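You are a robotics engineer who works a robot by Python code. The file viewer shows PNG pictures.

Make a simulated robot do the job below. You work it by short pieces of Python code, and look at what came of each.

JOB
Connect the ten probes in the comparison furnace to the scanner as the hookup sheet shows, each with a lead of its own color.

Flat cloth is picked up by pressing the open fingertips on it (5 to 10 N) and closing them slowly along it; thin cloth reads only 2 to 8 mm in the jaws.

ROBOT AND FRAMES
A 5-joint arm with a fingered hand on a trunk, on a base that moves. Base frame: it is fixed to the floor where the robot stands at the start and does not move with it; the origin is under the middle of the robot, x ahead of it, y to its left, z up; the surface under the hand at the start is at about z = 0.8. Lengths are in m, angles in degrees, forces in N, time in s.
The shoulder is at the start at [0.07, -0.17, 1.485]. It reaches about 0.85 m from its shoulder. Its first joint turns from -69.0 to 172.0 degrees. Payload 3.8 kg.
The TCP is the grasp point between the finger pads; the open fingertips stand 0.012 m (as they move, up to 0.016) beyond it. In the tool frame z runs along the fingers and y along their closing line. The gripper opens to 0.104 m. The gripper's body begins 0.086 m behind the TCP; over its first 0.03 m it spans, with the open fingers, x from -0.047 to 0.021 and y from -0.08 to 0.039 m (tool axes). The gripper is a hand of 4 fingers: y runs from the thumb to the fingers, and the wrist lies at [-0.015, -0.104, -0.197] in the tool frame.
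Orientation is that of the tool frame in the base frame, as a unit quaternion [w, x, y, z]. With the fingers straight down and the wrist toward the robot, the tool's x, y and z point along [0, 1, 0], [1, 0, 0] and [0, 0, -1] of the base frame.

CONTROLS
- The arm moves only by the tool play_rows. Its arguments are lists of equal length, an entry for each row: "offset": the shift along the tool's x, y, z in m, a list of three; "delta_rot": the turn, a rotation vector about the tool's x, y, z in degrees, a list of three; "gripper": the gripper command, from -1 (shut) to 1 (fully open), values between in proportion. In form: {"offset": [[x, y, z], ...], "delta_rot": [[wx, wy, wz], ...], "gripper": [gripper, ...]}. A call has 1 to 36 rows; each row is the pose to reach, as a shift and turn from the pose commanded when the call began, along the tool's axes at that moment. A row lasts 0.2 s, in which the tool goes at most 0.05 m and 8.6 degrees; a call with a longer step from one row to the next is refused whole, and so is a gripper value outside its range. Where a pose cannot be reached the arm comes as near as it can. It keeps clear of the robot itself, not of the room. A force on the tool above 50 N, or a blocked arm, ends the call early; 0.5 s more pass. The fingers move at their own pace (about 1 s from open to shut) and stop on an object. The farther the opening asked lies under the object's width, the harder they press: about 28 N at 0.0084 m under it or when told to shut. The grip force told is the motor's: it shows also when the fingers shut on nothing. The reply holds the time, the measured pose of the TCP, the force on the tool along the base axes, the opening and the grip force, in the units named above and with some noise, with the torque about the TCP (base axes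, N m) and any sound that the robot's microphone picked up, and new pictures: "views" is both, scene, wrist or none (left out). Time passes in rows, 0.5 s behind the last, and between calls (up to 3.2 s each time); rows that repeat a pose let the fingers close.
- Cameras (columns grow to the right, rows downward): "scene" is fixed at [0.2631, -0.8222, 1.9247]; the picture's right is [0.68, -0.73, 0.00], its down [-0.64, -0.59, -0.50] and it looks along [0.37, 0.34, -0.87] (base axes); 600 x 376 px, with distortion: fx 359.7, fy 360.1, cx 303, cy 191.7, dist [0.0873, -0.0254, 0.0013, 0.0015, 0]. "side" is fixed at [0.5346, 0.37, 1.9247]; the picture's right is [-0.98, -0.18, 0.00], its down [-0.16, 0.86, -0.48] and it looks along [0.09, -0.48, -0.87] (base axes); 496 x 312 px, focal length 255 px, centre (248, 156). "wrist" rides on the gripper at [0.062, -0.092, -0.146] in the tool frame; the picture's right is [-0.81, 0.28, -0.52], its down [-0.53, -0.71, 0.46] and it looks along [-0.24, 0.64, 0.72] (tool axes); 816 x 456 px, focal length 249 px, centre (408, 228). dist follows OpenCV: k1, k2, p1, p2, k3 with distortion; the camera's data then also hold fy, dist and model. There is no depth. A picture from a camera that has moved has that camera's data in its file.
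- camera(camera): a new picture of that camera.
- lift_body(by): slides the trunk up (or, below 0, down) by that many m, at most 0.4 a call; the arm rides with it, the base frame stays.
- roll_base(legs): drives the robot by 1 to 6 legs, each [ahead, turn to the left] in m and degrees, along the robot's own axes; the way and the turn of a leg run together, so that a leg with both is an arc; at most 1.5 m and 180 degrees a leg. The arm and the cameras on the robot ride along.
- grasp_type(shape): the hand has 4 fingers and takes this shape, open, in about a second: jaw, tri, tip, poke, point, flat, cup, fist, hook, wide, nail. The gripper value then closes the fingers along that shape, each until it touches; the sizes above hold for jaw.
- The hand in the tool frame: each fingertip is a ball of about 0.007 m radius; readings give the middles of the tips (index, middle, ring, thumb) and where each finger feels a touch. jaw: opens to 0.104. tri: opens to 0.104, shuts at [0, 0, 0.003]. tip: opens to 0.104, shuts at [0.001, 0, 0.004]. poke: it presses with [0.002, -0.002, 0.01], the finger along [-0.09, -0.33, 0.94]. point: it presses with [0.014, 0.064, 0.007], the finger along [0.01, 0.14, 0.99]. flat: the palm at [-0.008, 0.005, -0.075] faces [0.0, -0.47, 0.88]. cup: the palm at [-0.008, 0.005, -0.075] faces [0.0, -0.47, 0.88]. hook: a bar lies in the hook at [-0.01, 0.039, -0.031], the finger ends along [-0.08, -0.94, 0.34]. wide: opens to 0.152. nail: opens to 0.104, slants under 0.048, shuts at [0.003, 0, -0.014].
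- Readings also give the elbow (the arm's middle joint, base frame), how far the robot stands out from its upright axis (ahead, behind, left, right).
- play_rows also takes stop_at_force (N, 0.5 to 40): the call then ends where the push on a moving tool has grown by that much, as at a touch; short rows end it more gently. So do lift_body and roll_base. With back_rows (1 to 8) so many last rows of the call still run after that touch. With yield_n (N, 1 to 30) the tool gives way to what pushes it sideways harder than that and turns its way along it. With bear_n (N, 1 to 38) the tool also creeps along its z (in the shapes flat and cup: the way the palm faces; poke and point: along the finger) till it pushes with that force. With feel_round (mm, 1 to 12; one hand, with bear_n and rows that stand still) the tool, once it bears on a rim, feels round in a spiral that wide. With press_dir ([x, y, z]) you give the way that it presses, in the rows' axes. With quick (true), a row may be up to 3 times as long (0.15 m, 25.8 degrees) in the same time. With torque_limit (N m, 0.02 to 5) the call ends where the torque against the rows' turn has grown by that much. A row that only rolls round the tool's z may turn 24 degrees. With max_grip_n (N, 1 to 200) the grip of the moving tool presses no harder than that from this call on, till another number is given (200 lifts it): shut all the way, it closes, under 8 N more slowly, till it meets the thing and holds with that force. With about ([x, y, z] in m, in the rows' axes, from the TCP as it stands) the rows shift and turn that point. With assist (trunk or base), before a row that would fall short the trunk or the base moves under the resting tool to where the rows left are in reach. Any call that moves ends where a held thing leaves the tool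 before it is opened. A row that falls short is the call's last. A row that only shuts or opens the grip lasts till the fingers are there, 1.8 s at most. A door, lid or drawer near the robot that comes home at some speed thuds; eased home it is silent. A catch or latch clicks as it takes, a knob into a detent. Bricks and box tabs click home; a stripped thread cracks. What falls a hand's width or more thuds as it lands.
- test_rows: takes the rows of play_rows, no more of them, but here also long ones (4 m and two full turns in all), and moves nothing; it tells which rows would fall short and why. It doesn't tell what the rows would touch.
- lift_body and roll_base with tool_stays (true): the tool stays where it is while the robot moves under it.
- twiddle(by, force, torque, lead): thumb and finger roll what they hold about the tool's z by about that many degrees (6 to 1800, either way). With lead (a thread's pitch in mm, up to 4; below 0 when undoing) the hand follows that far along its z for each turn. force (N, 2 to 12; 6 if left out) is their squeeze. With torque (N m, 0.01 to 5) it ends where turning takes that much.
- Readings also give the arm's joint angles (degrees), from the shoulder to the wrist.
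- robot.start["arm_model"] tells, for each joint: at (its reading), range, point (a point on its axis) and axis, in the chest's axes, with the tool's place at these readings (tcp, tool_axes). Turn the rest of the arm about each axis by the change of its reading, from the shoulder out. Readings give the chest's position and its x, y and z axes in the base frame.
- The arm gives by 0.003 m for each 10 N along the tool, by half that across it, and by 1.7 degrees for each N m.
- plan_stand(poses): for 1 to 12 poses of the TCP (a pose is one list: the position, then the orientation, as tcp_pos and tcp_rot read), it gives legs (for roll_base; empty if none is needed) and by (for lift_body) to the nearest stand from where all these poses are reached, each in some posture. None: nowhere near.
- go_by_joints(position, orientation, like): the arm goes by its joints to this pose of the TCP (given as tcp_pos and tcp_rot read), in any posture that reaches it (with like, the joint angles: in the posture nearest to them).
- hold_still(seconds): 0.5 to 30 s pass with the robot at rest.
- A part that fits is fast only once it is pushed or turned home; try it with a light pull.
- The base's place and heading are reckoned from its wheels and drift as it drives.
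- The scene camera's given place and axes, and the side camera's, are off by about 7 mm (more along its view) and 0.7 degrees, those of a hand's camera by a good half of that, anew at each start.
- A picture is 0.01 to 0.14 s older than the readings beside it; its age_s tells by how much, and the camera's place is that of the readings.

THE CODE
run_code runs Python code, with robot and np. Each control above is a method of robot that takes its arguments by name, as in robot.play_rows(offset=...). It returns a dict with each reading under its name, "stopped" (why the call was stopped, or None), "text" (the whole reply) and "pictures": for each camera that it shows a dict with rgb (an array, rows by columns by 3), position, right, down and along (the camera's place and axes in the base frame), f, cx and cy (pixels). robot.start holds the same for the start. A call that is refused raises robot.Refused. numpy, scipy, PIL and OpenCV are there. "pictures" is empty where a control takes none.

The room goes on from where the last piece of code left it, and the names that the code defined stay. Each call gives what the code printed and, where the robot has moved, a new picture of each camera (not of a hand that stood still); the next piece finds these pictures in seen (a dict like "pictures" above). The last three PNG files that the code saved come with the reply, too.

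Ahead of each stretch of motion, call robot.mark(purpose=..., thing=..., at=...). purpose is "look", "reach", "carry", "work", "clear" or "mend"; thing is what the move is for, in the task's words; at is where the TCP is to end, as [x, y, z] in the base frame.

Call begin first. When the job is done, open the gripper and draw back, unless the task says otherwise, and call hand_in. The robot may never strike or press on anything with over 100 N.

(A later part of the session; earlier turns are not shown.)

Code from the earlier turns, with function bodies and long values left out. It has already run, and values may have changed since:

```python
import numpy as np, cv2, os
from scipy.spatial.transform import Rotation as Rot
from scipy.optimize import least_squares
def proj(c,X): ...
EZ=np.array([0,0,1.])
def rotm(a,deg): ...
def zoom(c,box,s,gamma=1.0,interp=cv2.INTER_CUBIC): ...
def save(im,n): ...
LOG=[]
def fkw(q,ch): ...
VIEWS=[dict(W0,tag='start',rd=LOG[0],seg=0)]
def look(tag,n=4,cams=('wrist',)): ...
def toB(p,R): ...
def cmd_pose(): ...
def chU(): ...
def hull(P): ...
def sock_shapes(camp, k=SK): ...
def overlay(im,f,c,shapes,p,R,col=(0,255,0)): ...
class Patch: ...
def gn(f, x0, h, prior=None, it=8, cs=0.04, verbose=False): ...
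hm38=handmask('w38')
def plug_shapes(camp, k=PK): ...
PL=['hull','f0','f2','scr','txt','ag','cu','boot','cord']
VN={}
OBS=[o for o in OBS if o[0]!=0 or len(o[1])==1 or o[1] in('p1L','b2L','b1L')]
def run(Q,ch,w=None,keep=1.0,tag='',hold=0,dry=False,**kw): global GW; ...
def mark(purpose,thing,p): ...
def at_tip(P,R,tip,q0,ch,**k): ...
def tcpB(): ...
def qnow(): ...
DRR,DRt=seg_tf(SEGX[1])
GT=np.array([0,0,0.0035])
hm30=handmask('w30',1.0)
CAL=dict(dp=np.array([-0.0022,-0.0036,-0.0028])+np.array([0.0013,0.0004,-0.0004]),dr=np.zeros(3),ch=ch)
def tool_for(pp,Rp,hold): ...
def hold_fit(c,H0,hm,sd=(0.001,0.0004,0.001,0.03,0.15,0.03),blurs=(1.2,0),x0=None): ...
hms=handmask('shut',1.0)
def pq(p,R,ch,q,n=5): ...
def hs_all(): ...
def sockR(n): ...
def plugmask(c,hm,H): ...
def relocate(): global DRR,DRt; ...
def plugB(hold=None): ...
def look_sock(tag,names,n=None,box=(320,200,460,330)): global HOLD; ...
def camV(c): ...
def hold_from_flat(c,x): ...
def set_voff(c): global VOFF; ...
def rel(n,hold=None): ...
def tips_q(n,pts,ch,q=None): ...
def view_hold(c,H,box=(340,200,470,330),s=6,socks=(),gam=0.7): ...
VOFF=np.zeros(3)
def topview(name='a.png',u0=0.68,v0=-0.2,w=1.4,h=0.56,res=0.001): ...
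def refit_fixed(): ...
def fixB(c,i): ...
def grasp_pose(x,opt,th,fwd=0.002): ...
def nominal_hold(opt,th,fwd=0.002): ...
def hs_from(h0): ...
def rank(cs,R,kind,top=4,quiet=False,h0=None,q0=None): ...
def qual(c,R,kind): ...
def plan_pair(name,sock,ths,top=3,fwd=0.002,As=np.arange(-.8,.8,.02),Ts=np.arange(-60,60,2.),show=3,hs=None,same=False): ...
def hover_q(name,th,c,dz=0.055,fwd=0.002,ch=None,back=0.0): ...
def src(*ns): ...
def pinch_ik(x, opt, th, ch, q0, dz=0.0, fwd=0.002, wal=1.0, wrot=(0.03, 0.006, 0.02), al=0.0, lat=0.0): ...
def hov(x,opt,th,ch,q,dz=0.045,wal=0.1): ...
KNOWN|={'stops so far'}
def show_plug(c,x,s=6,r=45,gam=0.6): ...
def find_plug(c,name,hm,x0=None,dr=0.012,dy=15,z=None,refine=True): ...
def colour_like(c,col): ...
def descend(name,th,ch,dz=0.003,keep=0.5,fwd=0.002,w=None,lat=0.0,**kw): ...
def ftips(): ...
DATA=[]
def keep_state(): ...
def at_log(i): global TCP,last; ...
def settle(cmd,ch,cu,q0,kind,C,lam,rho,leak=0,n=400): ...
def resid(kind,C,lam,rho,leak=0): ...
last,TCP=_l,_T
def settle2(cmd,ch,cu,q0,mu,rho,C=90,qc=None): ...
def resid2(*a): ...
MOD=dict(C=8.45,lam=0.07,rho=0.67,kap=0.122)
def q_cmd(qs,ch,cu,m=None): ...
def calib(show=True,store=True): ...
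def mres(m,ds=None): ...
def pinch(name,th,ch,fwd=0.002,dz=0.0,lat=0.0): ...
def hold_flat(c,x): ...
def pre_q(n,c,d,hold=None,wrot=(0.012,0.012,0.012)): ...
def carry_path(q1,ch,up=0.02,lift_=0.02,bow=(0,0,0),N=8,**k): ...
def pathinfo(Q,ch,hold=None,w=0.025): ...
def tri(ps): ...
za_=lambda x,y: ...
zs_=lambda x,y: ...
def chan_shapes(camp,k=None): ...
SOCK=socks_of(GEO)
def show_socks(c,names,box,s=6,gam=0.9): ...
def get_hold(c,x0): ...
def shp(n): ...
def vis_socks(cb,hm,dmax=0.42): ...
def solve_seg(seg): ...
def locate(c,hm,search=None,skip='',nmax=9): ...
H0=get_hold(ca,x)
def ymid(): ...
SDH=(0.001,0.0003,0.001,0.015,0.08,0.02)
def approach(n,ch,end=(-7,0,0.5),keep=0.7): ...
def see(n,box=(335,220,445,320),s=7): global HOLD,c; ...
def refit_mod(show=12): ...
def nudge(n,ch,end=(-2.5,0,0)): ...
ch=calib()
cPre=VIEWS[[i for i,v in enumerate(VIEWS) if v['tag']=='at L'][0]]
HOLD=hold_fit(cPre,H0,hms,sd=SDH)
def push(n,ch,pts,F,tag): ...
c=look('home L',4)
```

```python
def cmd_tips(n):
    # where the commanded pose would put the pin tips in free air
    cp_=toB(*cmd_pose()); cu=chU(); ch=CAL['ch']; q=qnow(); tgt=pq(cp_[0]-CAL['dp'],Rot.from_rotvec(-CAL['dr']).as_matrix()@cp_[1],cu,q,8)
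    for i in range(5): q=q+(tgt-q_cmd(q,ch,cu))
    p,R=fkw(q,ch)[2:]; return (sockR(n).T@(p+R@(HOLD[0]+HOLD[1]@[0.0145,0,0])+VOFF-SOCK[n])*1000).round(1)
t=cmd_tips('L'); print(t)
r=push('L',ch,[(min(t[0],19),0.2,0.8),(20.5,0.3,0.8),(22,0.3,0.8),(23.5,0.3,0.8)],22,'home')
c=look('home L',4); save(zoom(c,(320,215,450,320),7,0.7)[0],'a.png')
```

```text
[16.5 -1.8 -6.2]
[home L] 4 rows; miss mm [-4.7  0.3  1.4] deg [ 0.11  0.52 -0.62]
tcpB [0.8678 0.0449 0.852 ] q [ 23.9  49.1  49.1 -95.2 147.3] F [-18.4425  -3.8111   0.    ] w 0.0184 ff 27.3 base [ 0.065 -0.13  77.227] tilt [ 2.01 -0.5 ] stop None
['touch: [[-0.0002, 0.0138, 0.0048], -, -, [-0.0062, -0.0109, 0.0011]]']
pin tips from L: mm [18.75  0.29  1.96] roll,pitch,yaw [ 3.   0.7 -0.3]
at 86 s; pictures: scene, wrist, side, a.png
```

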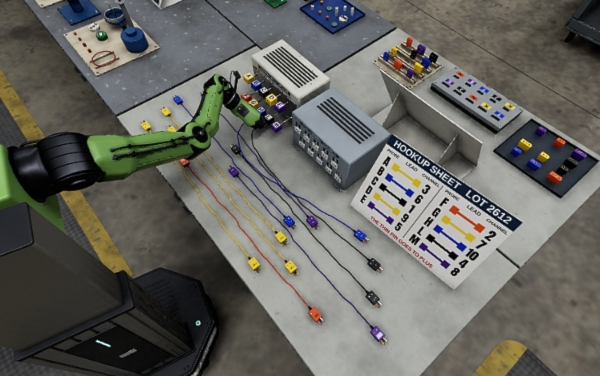

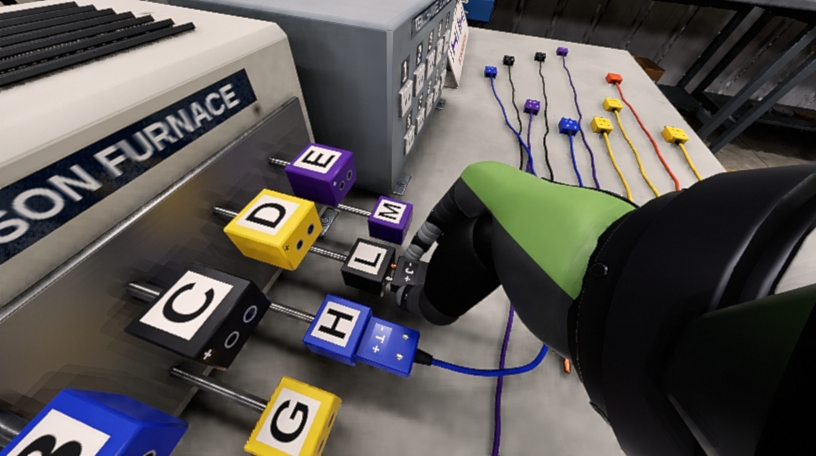

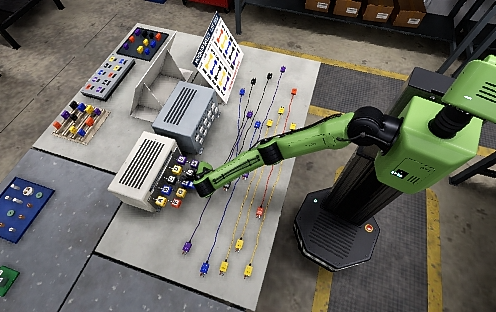

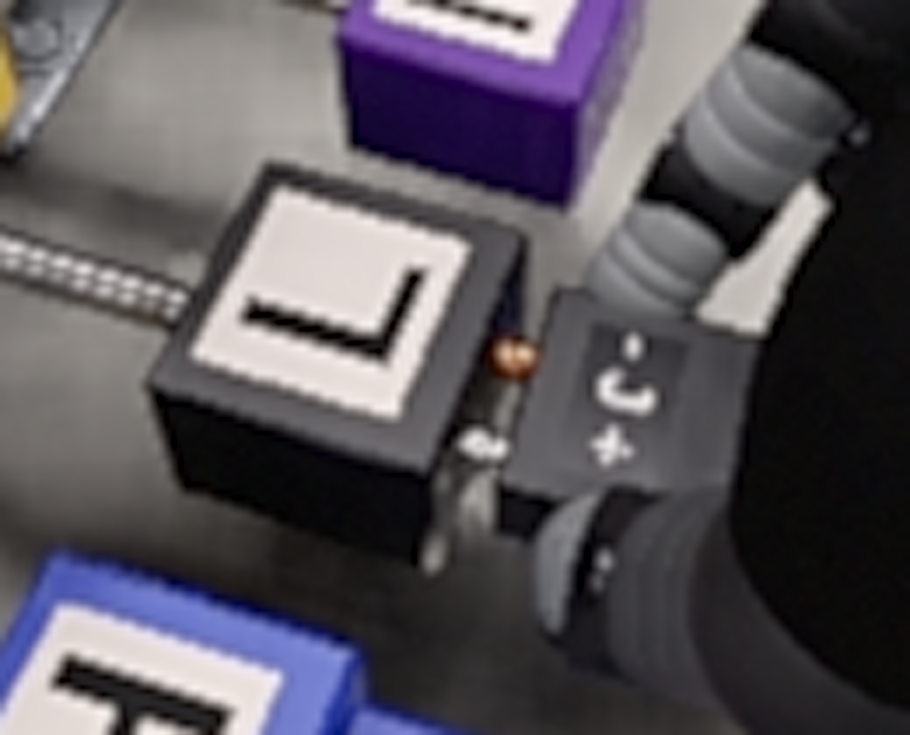

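```python
locate(c,plugmask(c,hms,HOLD),nmax=7,skip='L'); cb=camV(c)
print(last['text'])
def seat_fit(c,n,hm,d0=-0.004):
    cb=camV(c); Rs=sockR(n); base=sock_shapes if n.isalpha() else chan_shapes
    def pose(x): R=Rs@Rot.from_rotvec(x[3:]).as_matrix(); return SOCK[n]+Rs@x[:3],R
    sm=np.zeros((456,816),np.uint8)
    for lab,P in base(Rs.T@(cb['position']-SOCK[n]))[:1 if n.isalpha() else 0]: cv2.fillPoly(sm,[np.round(hull(proj(cb,SOCK[n]+P@Rs.T))-0.5).astype(np.int32)],1)
    fn=lambda cp:[s for s in plug_shapes(cp) if s[0] not in('ag','cu')]; x=np.array([d0,0,0,0,0,0.]); m=hm*(cv2.dilate(sm,np.ones((3,3),np.uint8))==0)
    for b in(1.0,0):
        P=Patch(cb,fn,PL,*pose(x),m,blur=b,drop=('txt','cord')); x,s,rms=gn(lambda y:P.res(*pose(y)),x,[1e-4]*3+[4e-3]*3,prior=lambda y:(y-[d0,0,0,0,0,0])/[0.004,0.0003,0.0003,0.02,0.05,0.05],it=6)
    print('plug face from',n,'mm',(x[:3]*1000).round(2),'deg',np.degrees(x[3:]).round(1),'sd',(s[:3]*1000).round(2),np.degrees(s[3:]).round(1)); return pose(x)
p,R=seat_fit(c,'L',hms)
im,f_=zoom(cb,(335,225,445,315),8,0.7); raw=im.copy(); overlay(im,f_,cb,plug_shapes(R.T@(cb['position']-p)),p,R); overlay(im,f_,cb,sock_shapes(cb['position']-SOCK['L']),SOCK['L'],np.eye(3),(255,0,0))
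v=VIEWS[16]; w_=VIEWS[17]
save(np.vstack([np.hstack([raw,im]),np.hstack([zoom(v,(335,225,445,315),8,0.7)[0],zoom(w_,(335,225,445,315),8,0.7)[0]])]),'a.png')
for l in LOG:
    if l['tag'] in('push','home','home2','enter L','home L'): print(l['tag'],(DRR@l['wrist_force']).round(1),(DRR@l['ft_torque']).round(3),np.array(l['fingertips'])[[0,3]].tolist())
```

```text
located: shift [-0.3  0.2  0. ] view [-0.7  0.9 -0.4 -1.3 -0.1 -0.1] px {'C': 0.05, 'D': 0.37, 'E': 0.2, 'H': 0.2, 'M': 0.18, '1': 0.1, '2': 0.42}
clock: 85.9
tcp_pos: [0.8601, -0.0773, 0.8515]
tcp_rot: [0.0, 0.968, -0.068, 0.243]
wrist_force: [-18.8, -1.1, 0.0]
ft_torque: [0.04, 0.06, -0.23]
grip_width: 0.0184
finger_force: 27.3
shape: tip
fingertips: [[0.0004, 0.0167, 0.0031], [-0.0082, -0.0031, -0.0584], [-0.0262, -0.0038, -0.0661], [-0.0054, -0.0161, 0.0011]]
touch: [[-0.0002, 0.0138, 0.0048], -, -, [-0.0062, -0.0109, 0.0011]]
joint angles: [23.9, 49.1, 0.0, 49.1, 0.0, -95.2, 147.3]
elbow: [0.4992, -0.1161, 1.0849]
joints allow a turn about the tool's z of: [20.0, 0.0]
trunk travel left (down, up): [-0.728, 0.212]
robot x, y, heading: [0.0399, -0.1353, 68.9]
stands out: [0.478, 0.272, 0.31, 0.763]
chest position: [0.0801, -0.1525, 1.2796]
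chest axes: [[0.3585, 0.9335, 0.0009], [-0.9329, 0.3582, 0.0361], [0.0334, -0.0138, 0.9993]]
stops so far: 2
plug face from L mm [-3.94 -0.14  0.1 ] deg [-0.2  1.3  3.6] sd [0.21 0.25 0.29] [1.1 1.8 1. ]
push [-3.5 -0.3  1. ] [-0.034  0.025  0.07 ] [[0.0009, 0.0172, 0.0036], [0.0024, -0.015, 0.002]]
home [-11.5   0.3   1.2] [-0.044  0.024  0.02 ] [[0.0009, 0.0172, 0.0036], [0.0005, -0.0155, 0.0023]]
home2 [-15.5   1.5   4.9] [-0.067  0.041 -0.02 ] [[0.0009, 0.0172, 0.0036], [0.0005, -0.0155, 0.0023]]
enter L [-4.4  0.5 -0.4] [-0.049 -0.007  0.   ] [[-0.0003, 0.016, 0.0042], [0.0002, -0.0168, 0.0023]]
home L [-9.1  0.3  9.8] [ 0.035  0.035 -0.08 ] [[-0.0003, 0.016, 0.0042], [-0.0029, -0.017, 0.0022]]
home L [-18.4  -3.8   0. ] [ 0.031  0.065 -0.23 ] [[0.0004, 0.0167, 0.0031], [-0.0054, -0.0161, 0.0011]]
at 86 s; pictures: a.png
```

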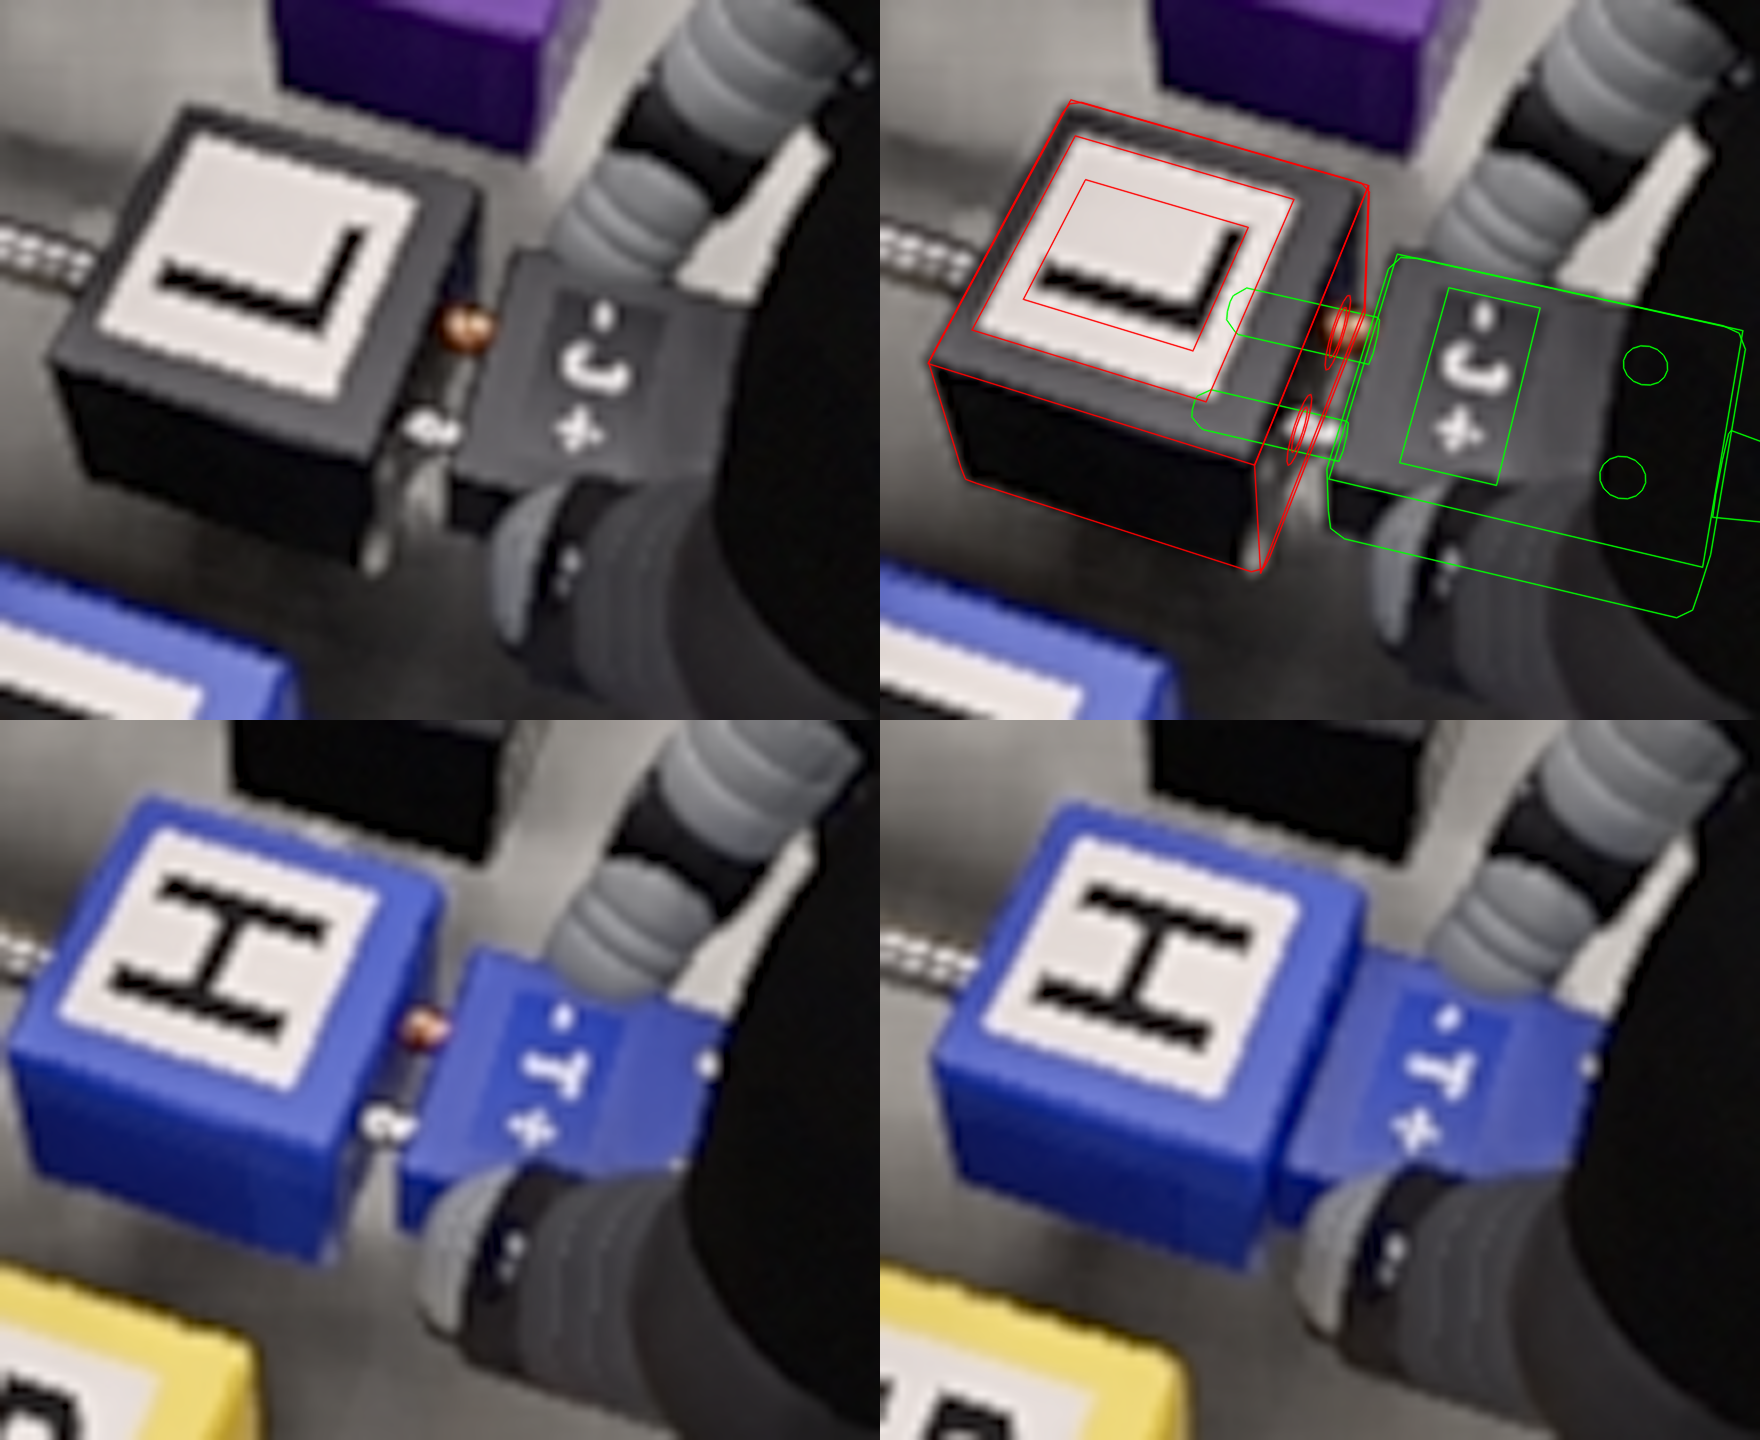

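```python
set_voff(c); print(VOFF*1000)
def rehold(back=0.019,up=0.0005): return (GT+HOLD[1]@[back,0,-up],HOLD[1])
def as_tips(H2,d,H=None):
    # pin-tip offset under hold H2 for the hand pose that gives offset d under the present hold
    H=H or HOLD; return np.array(d,float)+H[1].T@(H2[0]-H[0])*1000
H2=rehold(); print('pinch before',(HOLD[1].T@(GT-HOLD[0])*1000).round(1)); now=as_tips(H2,(23.5,0.3,0.8)); print(now)
HOLD=H2
mark('mend','black plug in probe L',tool_for(SOCK['L']-[0.004,0,0],sockR('L'),HOLD)[0])
pts=[now+[-3,0,0],now+[-5,0,0],(18,-0.4,0.5),(13,-0.6,-0.5),(10.9,-0.6,-0.8),(10.7,-0.6,-0.8)]
Q,rv=tips_q('L',pts,ch); run(Q,ch,w=[0.0,0.033,0.033,0.033,0.033,0.033],tag='regrip L'); rel('L')
c=look('regrip L',6); locate(c,plugmask(c,hm30,HOLD),nmax=7,skip='L'); set_voff(c); rel('L'); seat_fit(c,'L',hm30); print(ftips()+VOFF-SOCK['L']); ch=calib()
save(zoom(c,(320,215,450,330),7,0.7)[0],'a.png')
```

```text
[-0.7467  0.5463 -0.2675]
pinch before [-15.1  -0.7   2.2]
[27.3593 -0.4224  2.4881]
[regrip L] 6 rows; miss mm [-0.4  1.5  0.9] deg [ 0.21  0.09 -0.15]
tcpB [0.8564 0.0458 0.8481] q [ 21.   48.7  53.6 -97.9 148.8] F [0.3933 0.7651 0.4   ] w 0.0331 ff 0.1 base [ 0.065 -0.13  77.231] tilt [ 2.18 -0.48] stop None
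pin tips from L: mm [10.32  0.86  0.09] roll,pitch,yaw [ 1.8  0.2 -0. ]
located: shift [ 0.1  0.1 -0. ] view [ 0.4  0.3 -0.3  0.7 -0.6  0. ] px {'C': 0.08, 'D': 0.52, 'H': 0.09, 'E': 0.25, 'M': 0.16, '1': 0.17, '2': 0.28}
pin tips from L: mm [11.67  0.91  0.02] roll,pitch,yaw [ 1.8  0.2 -0. ]
plug face from L mm [-3.4  -0.26  0.14] deg [0.7 0.3 3.7] sd [0.11 0.13 0.23] [0.5 0.8 0.5]
[[-0.0217 -0.023   0.0003]
 [-0.0243  0.0257  0.0007]]
calib dp [-0.6 -0.6  0.5] dr [-0.1 -0.   0.1] err 20.2 bias [-3.9 -0.1  8.  -8.1  3.3]
at 87 s; pictures: scene, wrist, side, a.png
```

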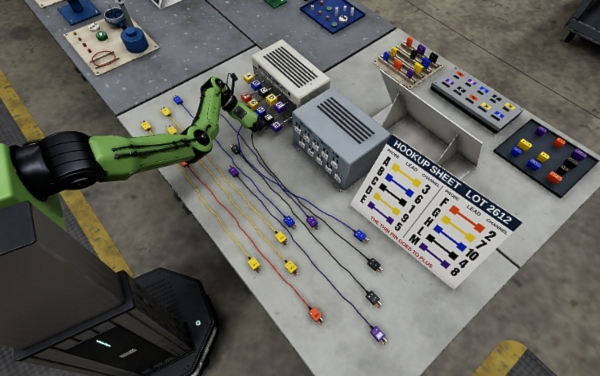

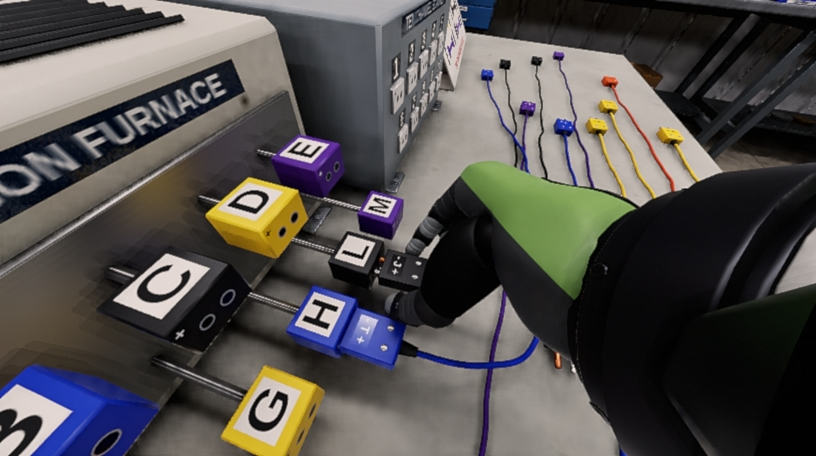

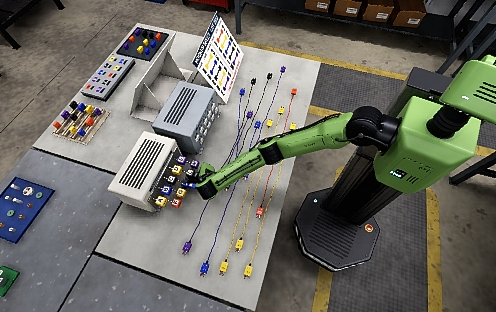

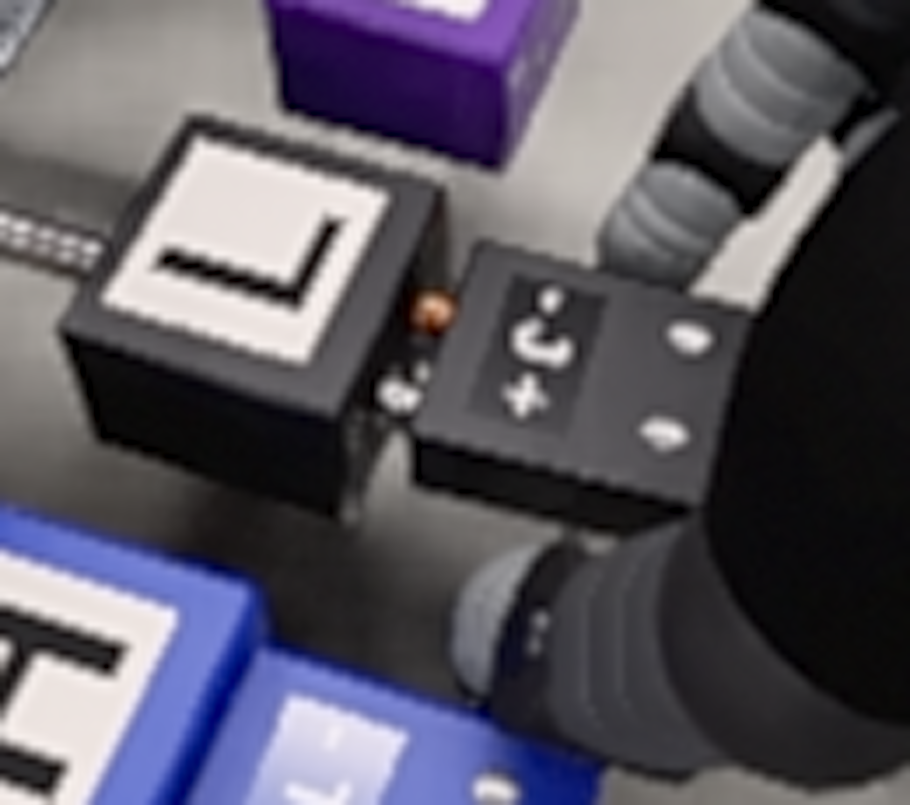

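```python
def gt_q(P,R,ch,q,wrot=(0.012,0.004,0.03)):
    q,e,rv=at_tip(np.array(P),R,GT,q,ch,wrot=wrot); return q,rv
q=qnow(); Rh=rotm(EZ,-5)@tcpB()[1]; Q=[]; G0_=SOCK['L']-VOFF+[-0.0228,0.0003,0.0005]
for d in(0,0,0,3,6,8.5,10.5,11.5):
    q,rv=gt_q(G0_+[d/1000,0,0],Rh,ch,q); Q.append(q)
print(np.round(Q[0]),rv.round(1)); Q[0]=0.5*(Q[0]+qnow())
mark('work','push black plug into probe L',fkw(Q[-1],ch)[2])
r=run(Q,ch,w=[0.031,0.029,0,0,0,0,0,0],tag='home L'); print(DRR@last['ft_torque'],ftips()+VOFF-SOCK['L'])
c=look('home L',4); save(zoom(c,(320,215,450,330),7,0.7)[0],'a.png')
```

```text
[ 25.  48.  48. -99. 150.] [2.5 1.9 0.2]
[home L] 8 rows; miss mm [-3.9  2.5  2.6] deg [0.02 0.06 0.02]
tcpB [0.8633 0.0478 0.8507] q [ 28.   48.4  44.2 -96.  148.6] F [-17.8489   0.419    3.2   ] w 0.0214 ff 28.0 base [ 0.065 -0.13  77.229] tilt [ 1.99 -0.47] stop None
['touch: [[-0.0015, 0.0156, 0.0021], -, -, [-0.0032, -0.0087, 0.0022]]']
[-0.02    0.0678 -0.16  ] [[-0.0175 -0.0168  0.0023]
 [-0.0179  0.0165  0.0035]]
at 90 s; pictures: scene, wrist, side, a.png
```

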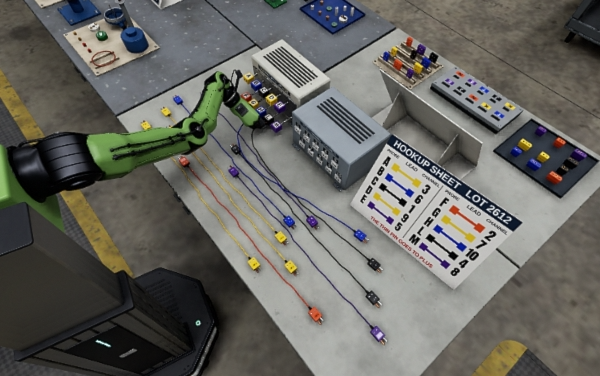

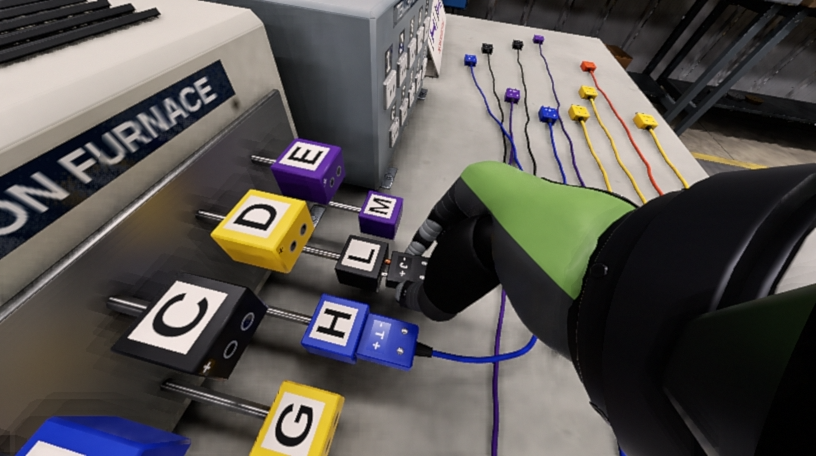

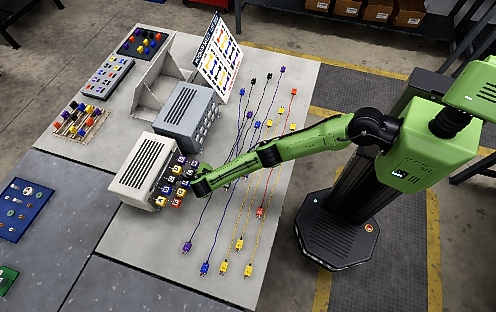

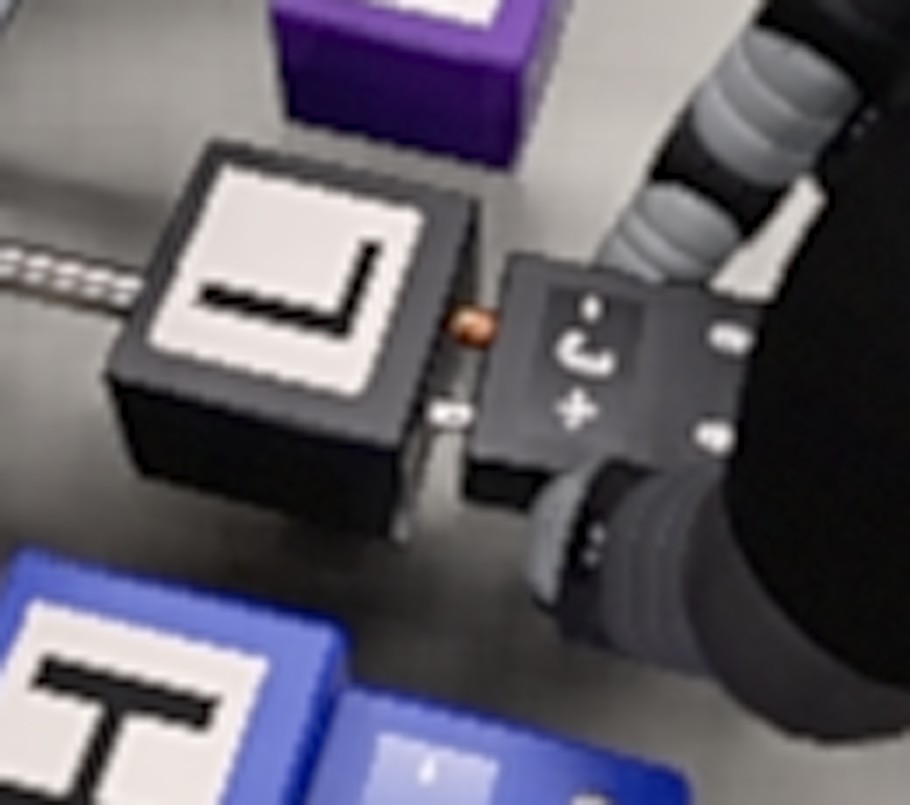

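```python
locate(c,plugmask(c,hms,HOLD),nmax=7,skip='L'); set_voff(c); seat_fit(c,'L',hms)
for i in(15,16,17): print(VIEWS[i]['tag'],end=' '); seat_fit(VIEWS[i],'H',hms,d0=-0.004 if i<17 else 0)
for i,v in enumerate(VIEWS):
    if v['tag'] in('in L','home L') and v is not c:
        if not any(o[0]==i for o in OBS): locate(v,plugmask(v,hms,HOLD),nmax=6,skip='L')
        print(v['tag'],end=' '); seat_fit(v,'L',hms,d0=-0.004 if v['tag']!='in L' else -0.008)
for l in LOG:
    if l['tag'] in('push','home','home2'): print([x for x in l['text'].split('\n') if x.split(':')[0] not in KNOWN],l['clock'])
print(last['text'])
```

```text
located: shift [-0.2  0.   0. ] view [-0.7  0.1 -1.2 -0.3  0.1 -0.1] px {'C': 0.08, 'D': 0.47, 'E': 0.28, 'H': 0.16, 'M': 0.24, '1': 0.13, '2': 0.16}
plug face from L mm [-3.17 -0.34  0.19] deg [ 0.1 -1.4  4.3] sd [0.13 0.17 0.26] [0.8 1.  0.6]
pushed H plug face from H mm [-4.8   0.01  0.02] deg [-0.1 -1.5  0.5] sd [0.13 0.19 0.26] [0.8 1.1 0.6]
home H plug face from H mm [-3.71 -0.16  0.13] deg [-0.3  0.9  1. ] sd [0.14 0.2  0.26] [0.8 1.1 0.6]
home2 H plug face from H mm [0.37 0.   0.  ] deg [-0.  -0.   0.3] sd [0.32 0.23 0.28] [1.1 2.1 1.3]
located: shift [ 0.  -0.1  0. ] view [-0.1 -0.9 -1.1 -0.4 -0.2  1. ] px {'C': 0.02, 'D': 0.59, 'H': 0.28, 'E': 0.25, 'M': 0.07, '1': 0.14}
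in L plug face from L mm [-8.76 -0.14  0.08] deg [ 0.4 -1.9  1.9] sd [0.13 0.18 0.25] [0.8 1.  0.5]
located: shift [-0.1 -0.1 -0. ] view [-0.3 -0.4 -0.5  0.6 -0.1 -0.1] px {'C': 0.06, 'D': 0.49, 'E': 0.19, 'H': 0.2, 'M': 0.12, '1': 0.11}
home L plug face from L mm [-4.3  -0.1   0.03] deg [-0.2 -1.8  1.6] sd [0.17 0.2  0.26] [1.  1.4 0.6]
home L plug face from L mm [-3.94 -0.14  0.1 ] deg [-0.2  1.3  3.6] sd [0.21 0.25 0.29] [1.1 1.8 1. ]
['touch: [[0.0008, 0.0142, 0.0029], -, -, [0.0019, -0.011, 0.0015]]', "stopped in row 12: the force on the tool changed by as much as was asked; the commanded pose now lies on the row's line, as far along as the tool got"] 54.8
['touch: [[0.0018, 0.0142, 0.0037], -, -, [0.0013, -0.0117, 0.0018]]'] 56.4
['touch: [[0.0013, 0.0131, 0.0026], -, -, [0.0011, -0.0116, 0.0019]]', 'heard: snap'] 57.8
clock: 90.1
tcp_pos: [0.8541, -0.0735, 0.8493]
tcp_rot: [-0.004, 0.967, -0.11, 0.229]
wrist_force: [-17.6, 3.0, 3.2]
ft_torque: [-0.01, 0.07, -0.16]
grip_width: 0.0214
finger_force: 28.0
shape: tip
fingertips: [[-0.0007, 0.0197, 0.0028], [-0.0092, -0.0036, -0.0566], [-0.0254, -0.0051, -0.0653], [-0.0034, -0.0135, 0.0022]]
touch: [[-0.0015, 0.0156, 0.0021], -, -, [-0.0032, -0.0087, 0.0022]]
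joint angles: [28.0, 48.4, 0.0, 44.2, 0.0, -96.0, 148.6]
elbow: [0.5018, -0.096, 1.0929]
joints allow a turn about the tool's z of: [10.0, -10.0]
trunk travel left (down, up): [-0.728, 0.212]
robot x, y, heading: [0.04, -0.1353, 68.9]
stands out: [0.487, 0.272, 0.31, 0.756]
chest position: [0.0785, -0.1511, 1.2796]
chest axes: [[0.3581, 0.9337, 0.0004], [-0.9331, 0.3578, 0.0356], [0.0331, -0.0131, 0.9994]]
stops so far: 2
at 90 s; pictures: none, as the robot has not moved
```

```python
q=Q[-1]; Q2=[]
for d in((12,0.8,0.3),(13.2,1.5,0.5),(14.5,1.8,0.5)):
    q,rv=gt_q(G0_+np.array(d)/1000,Rh,ch,q); Q2.append(q)
r=run(Q2,ch,tag='home L'); print(DRR@last['ft_torque'],ftips()+VOFF-SOCK['L'])
c=look('home L',4); save(zoom(c,(320,215,450,330),7,0.7)[0],'a.png')
```

```text
[home L] 3 rows; miss mm [-4.8  2.2  1.8] deg [ 0.07  0.06 -0.13]
tcpB [0.8653 0.0493 0.8503] q [ 28.7  48.5  43.3 -95.3 148.5] F [-19.3516  -2.434   -0.3   ] w 0.0209 ff 27.6 base [ 0.065 -0.13  77.244] tilt [ 1.99 -0.48] stop None
['touch: [[-0.001, 0.0163, 0.004], -, -, [-0.0069, -0.0089, 0.0008]]']
[-0.0087  0.0594 -0.27  ] [[-0.015  -0.0153 -0.    ]
 [-0.0199  0.0174  0.0011]]
at 91 s; pictures: scene, wrist, side, a.png
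```

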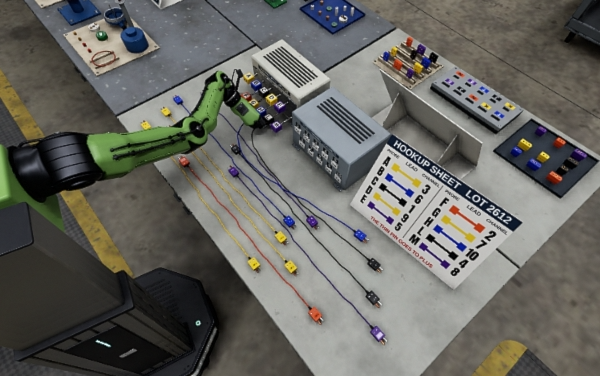

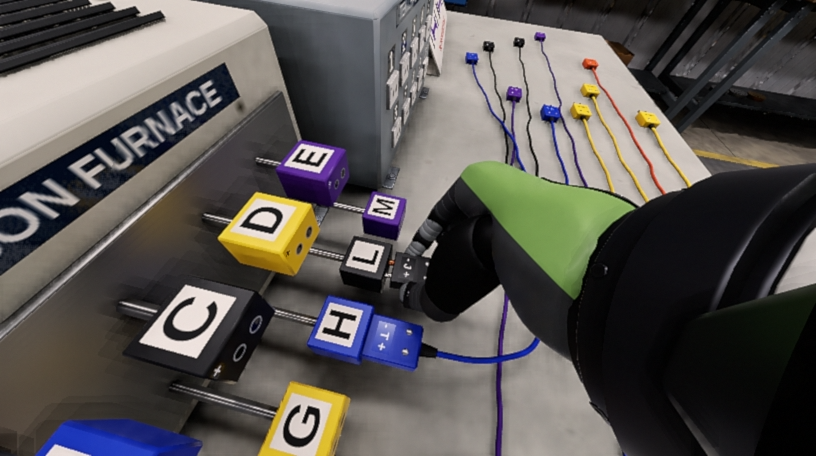

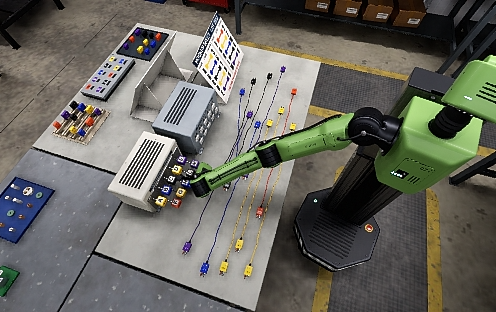

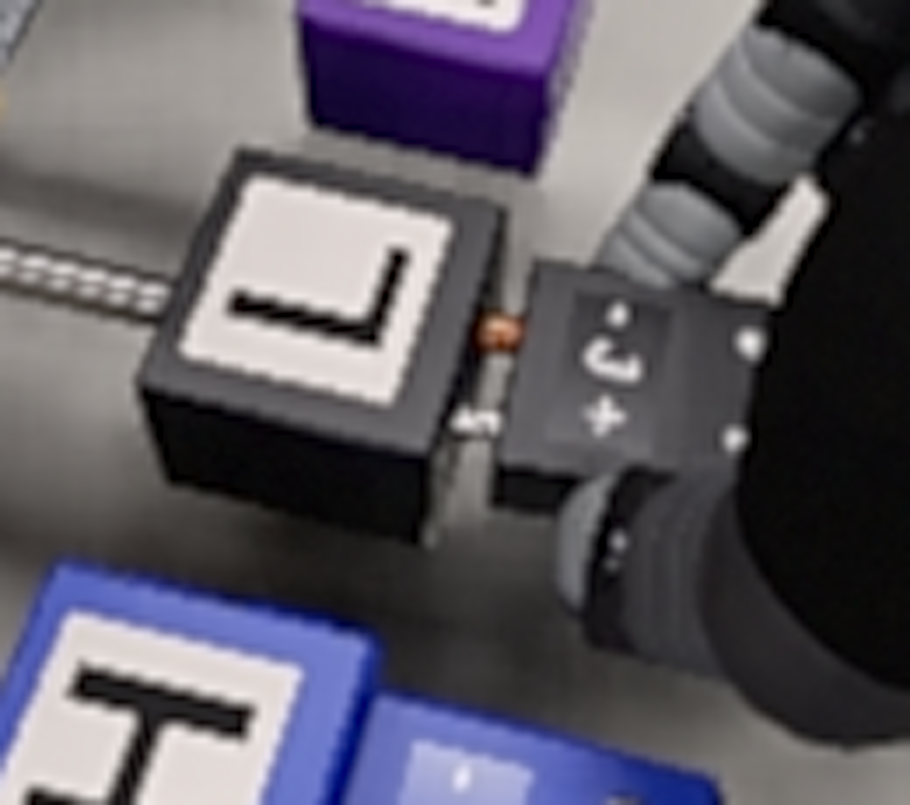

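```python
q=Q2[-1]; Q3=[]; S_=SOCK['L']-VOFF
for d in((-12,0.8,0.6),(-15,-0.5,0.5),(-24,-1.3,0.3),(-36,-1.5,0.2),(-46,-1.5,0),(-49.5,-1.5,0),(-49.5,-1.5,0)):
    q,rv=gt_q(S_+np.array(d)/1000,Rh,ch,q,wrot=(0.02,0.006,0.015)); Q3.append(q)
print(q.round(),rv.round(1))
mark('mend','black plug in probe L',fkw(Q3[-1],ch)[2])
r=run(Q3,ch,w=[0,0.034,0.034,0.034,0.034,0.034,0.034],tag='behind L')
c=look('behind L',6); locate(c,hm38,nmax=7,skip='L'); set_voff(c); seat_fit(c,'L',hm38); print(ftips()+VOFF-SOCK['L']); ch=calib()
save(zoom(c,(320,215,450,330),7,0.7)[0],'a.png')
```

```text
[  18.   47.   59. -105.  156.] [-0.5 -1.8 -0.2]
[behind L] 7 rows; miss mm [ 1.   0.4 -0.4] deg [-0.24  0.21  0.15]
tcpB [0.831  0.0446 0.8479] q [  18.4   47.4   59.  -104.8  155.4] F [-0.8179 -0.6253 -0.1   ] w 0.0356 ff 0.0 base [ 0.065 -0.13  77.244] tilt [ 2.19 -0.48] stop None
located: shift [-0.1 -0.1 -0. ] view [-0.5 -0.9 -0.4  0.2  0.3 -0.6] px {'C': 0.09, 'D': 0.78, 'H': 0.32, 'E': 0.09, 'M': 0.1, '1': 0.09, '2': 0.14}
plug face from L mm [-2.47 -0.31  0.13] deg [0.6 0.6 2.5] sd [0.05 0.1  0.2 ] [0.3 0.4 0.2]
[[-0.0501 -0.028  -0.0002]
 [-0.0467  0.0224  0.0011]]
calib dp [-0.6  2.6  1.2] dr [ 0.3 -0.4  0.1] err 18.2 bias [-3.5 -0.1  7.5 -7.6  2.7]
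at 93 s; pictures: scene, wrist, side, a.png
```

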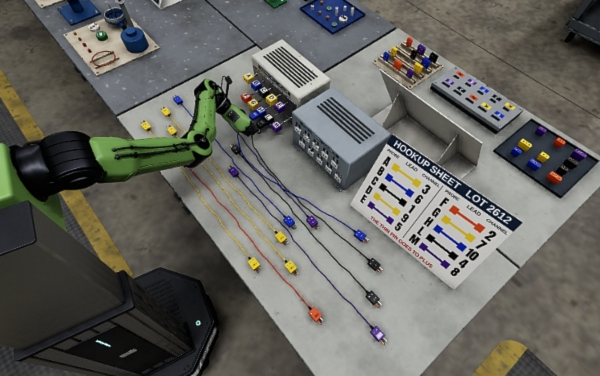

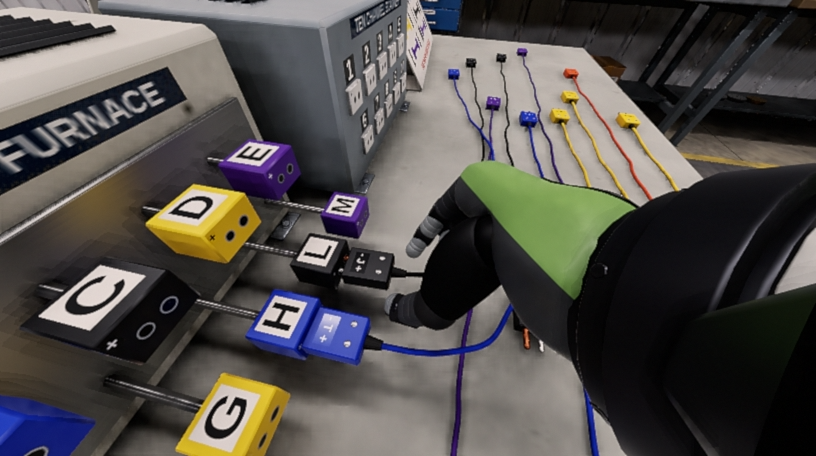

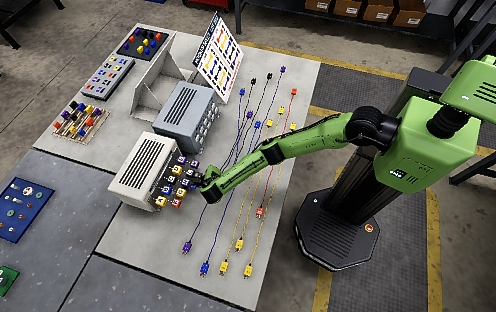

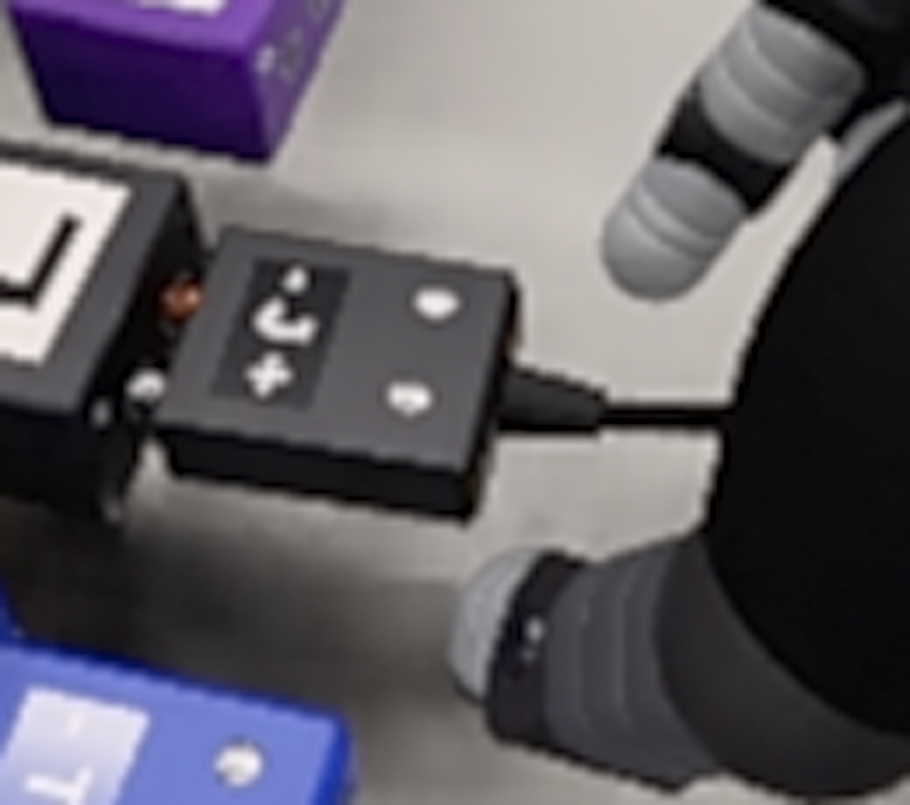

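```python
q=qnow(); Q3=[]; S_=SOCK['L']-VOFF; Rh=tcpB()[1]
for d in((-49,0,0.3),(-49,0.3,0.3),(-46,0.5,0.3),(-42.5,0.5,0.3),(-39.5,0.5,0.3),(-37,0.5,0.3)):
    q,rv=gt_q(S_+np.array(d)/1000,Rh,ch,q,wrot=(0.02,0.006,0.015)); Q3.append(q)
mark('work','push black plug into probe L',fkw(Q3[-1],ch)[2])
r=run(Q3,ch,w=[0.02,0.008,0.008,0.008,0.008,0.008],tag='home L'); print(DRR@last['ft_torque'],ftips()+VOFF-SOCK['L'])
c=look('home L',4); save(zoom(c,(320,215,450,330),7,0.7)[0],'a.png')
```

```text
[home L] 6 rows; miss mm [-4.1  0.2 -0.2] deg [ 0.05  0.2  -0.32]
tcpB [0.8382 0.0473 0.8477] q [  21.9   47.4   54.  -102.7  152.5] F [-13.9482  -2.7526  -0.3   ] w 0.0104 ff 16.5 base [ 0.065 -0.13  77.241] tilt [ 2.07 -0.49] stop None
['touch: [[0.0029, 0.0078, 0.0051], -, -, [-0.0011, -0.0006, 0.0012]]']
[ 0.0082  0.0821 -0.18  ] [[-0.0404 -0.0092  0.0009]
 [-0.0438  0.0063  0.0025]]
at 95 s; pictures: scene, wrist, side, a.png
```

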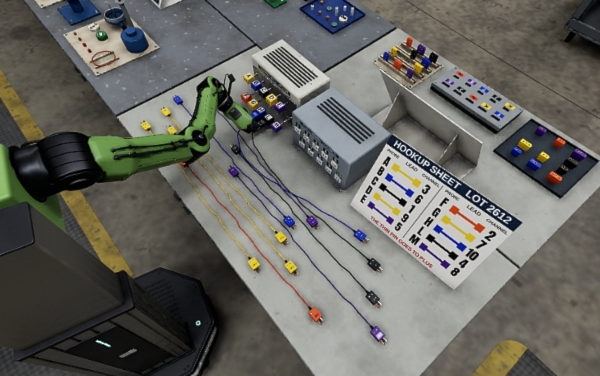

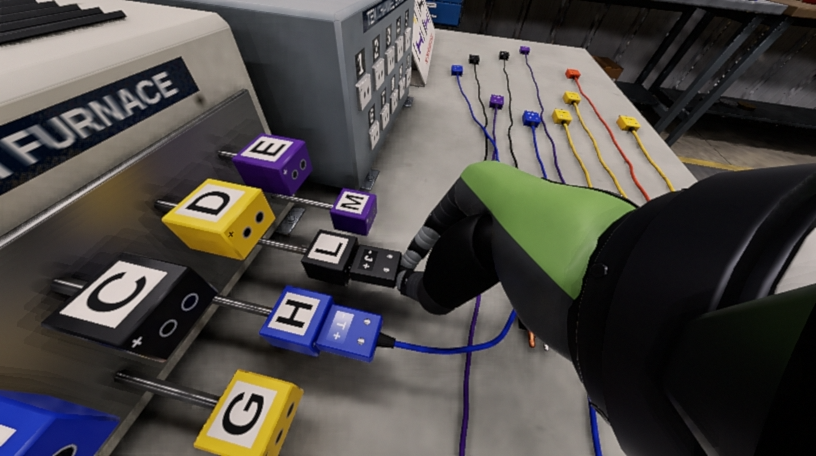

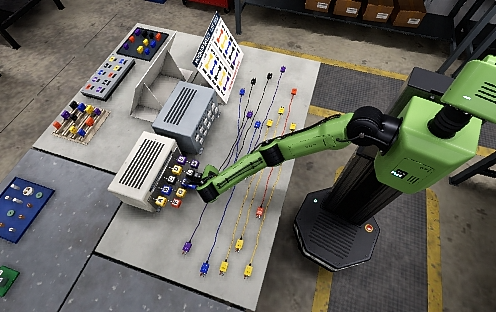

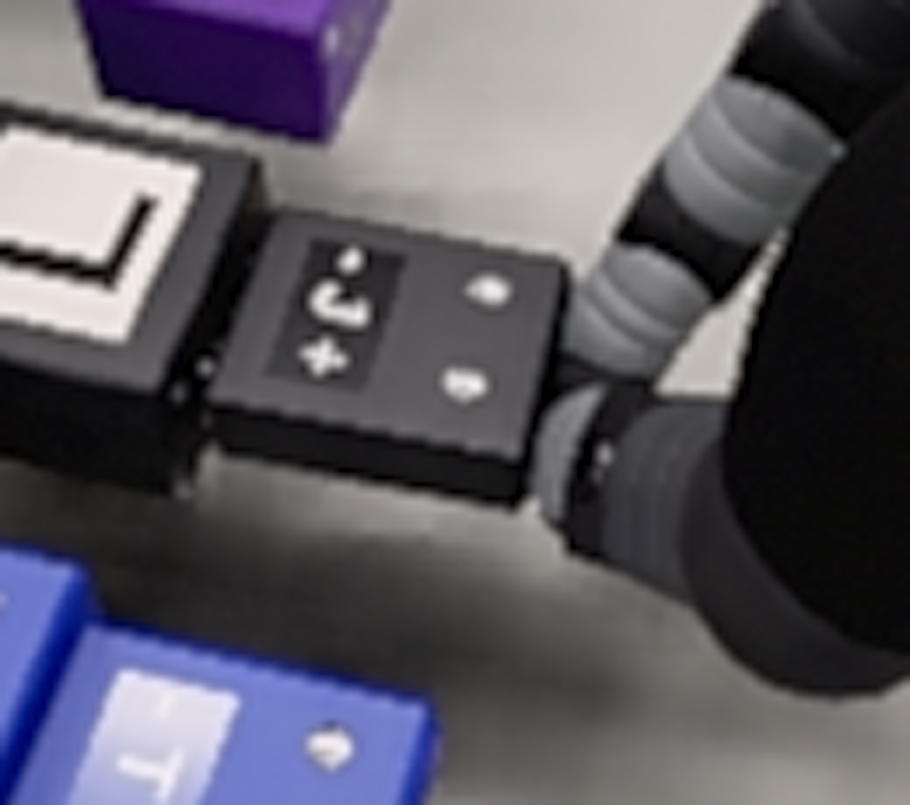

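```python
hm10=hms.copy(); hm10[245:310,398:440]=0
locate(c,plugmask(c,hms,HOLD),nmax=7,skip='L'); set_voff(c); p,R=seat_fit(c,'L',hm10,d0=-0.001); cb=camV(c)
im,f_=zoom(cb,(325,230,415,300),10,0.5); raw=im.copy(); overlay(im,f_,cb,plug_shapes(R.T@(cb['position']-p)),p,R); overlay(im,f_,cb,sock_shapes(cb['position']-SOCK['L']),SOCK['L'],np.eye(3),(255,0,0)); save(np.hstack([raw,im]),'a.png')
seat_fit(c,'H',hm10,d0=0); print(last['text'])
```

```text
located: shift [-0.  -0.1 -0. ] view [-0.3 -0.4 -0.3 -0.4 -0.1 -0.8] px {'C': 0.08, 'D': 0.7, 'H': 0.35, 'E': 0.13, 'M': 0.1, '1': 0.1, '2': 0.16}
plug face from L mm [-1.44 -0.13  0.16] deg [ 0.9  4.5 -0.4] sd [0.18 0.12 0.22] [0.4 0.8 0.5]
plug face from H mm [ 0.99 -0.2   0.09] deg [ 1.2  3.1 -1.1] sd [0.08 0.08 0.23] [0.5 0.5 0.1]
clock: 94.5
tcp_pos: [0.8293, -0.0723, 0.8461]
tcp_rot: [0.021, 0.964, -0.106, 0.241]
wrist_force: [-14.2, -0.7, -0.3]
ft_torque: [0.02, 0.08, -0.18]
grip_width: 0.0104
finger_force: 16.5
shape: tip
fingertips: [[0.0017, 0.0098, 0.0033], [-0.0077, -0.0029, -0.0524], [-0.0246, -0.0072, -0.0606], [-0.0015, -0.0054, 0.0]]
touch: [[0.0029, 0.0078, 0.0051], -, -, [-0.0011, -0.0006, 0.0012]]
joint angles: [21.9, 47.4, 0.0, 54.0, 0.0, -102.7, 152.5]
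elbow: [0.4954, -0.1122, 1.0713]
joints allow a turn about the tool's z of: [0.0, 0.0]
trunk travel left (down, up): [-0.728, 0.212]
robot x, y, heading: [0.0399, -0.1353, 68.9]
stands out: [0.486, 0.272, 0.31, 0.731]
chest position: [0.0811, -0.1517, 1.2778]
chest axes: [[0.3583, 0.9336, 0.0005], [-0.933, 0.3581, 0.0371], [0.0344, -0.0138, 0.9993]]
stops so far: 2
at 95 s; pictures: a.png
```

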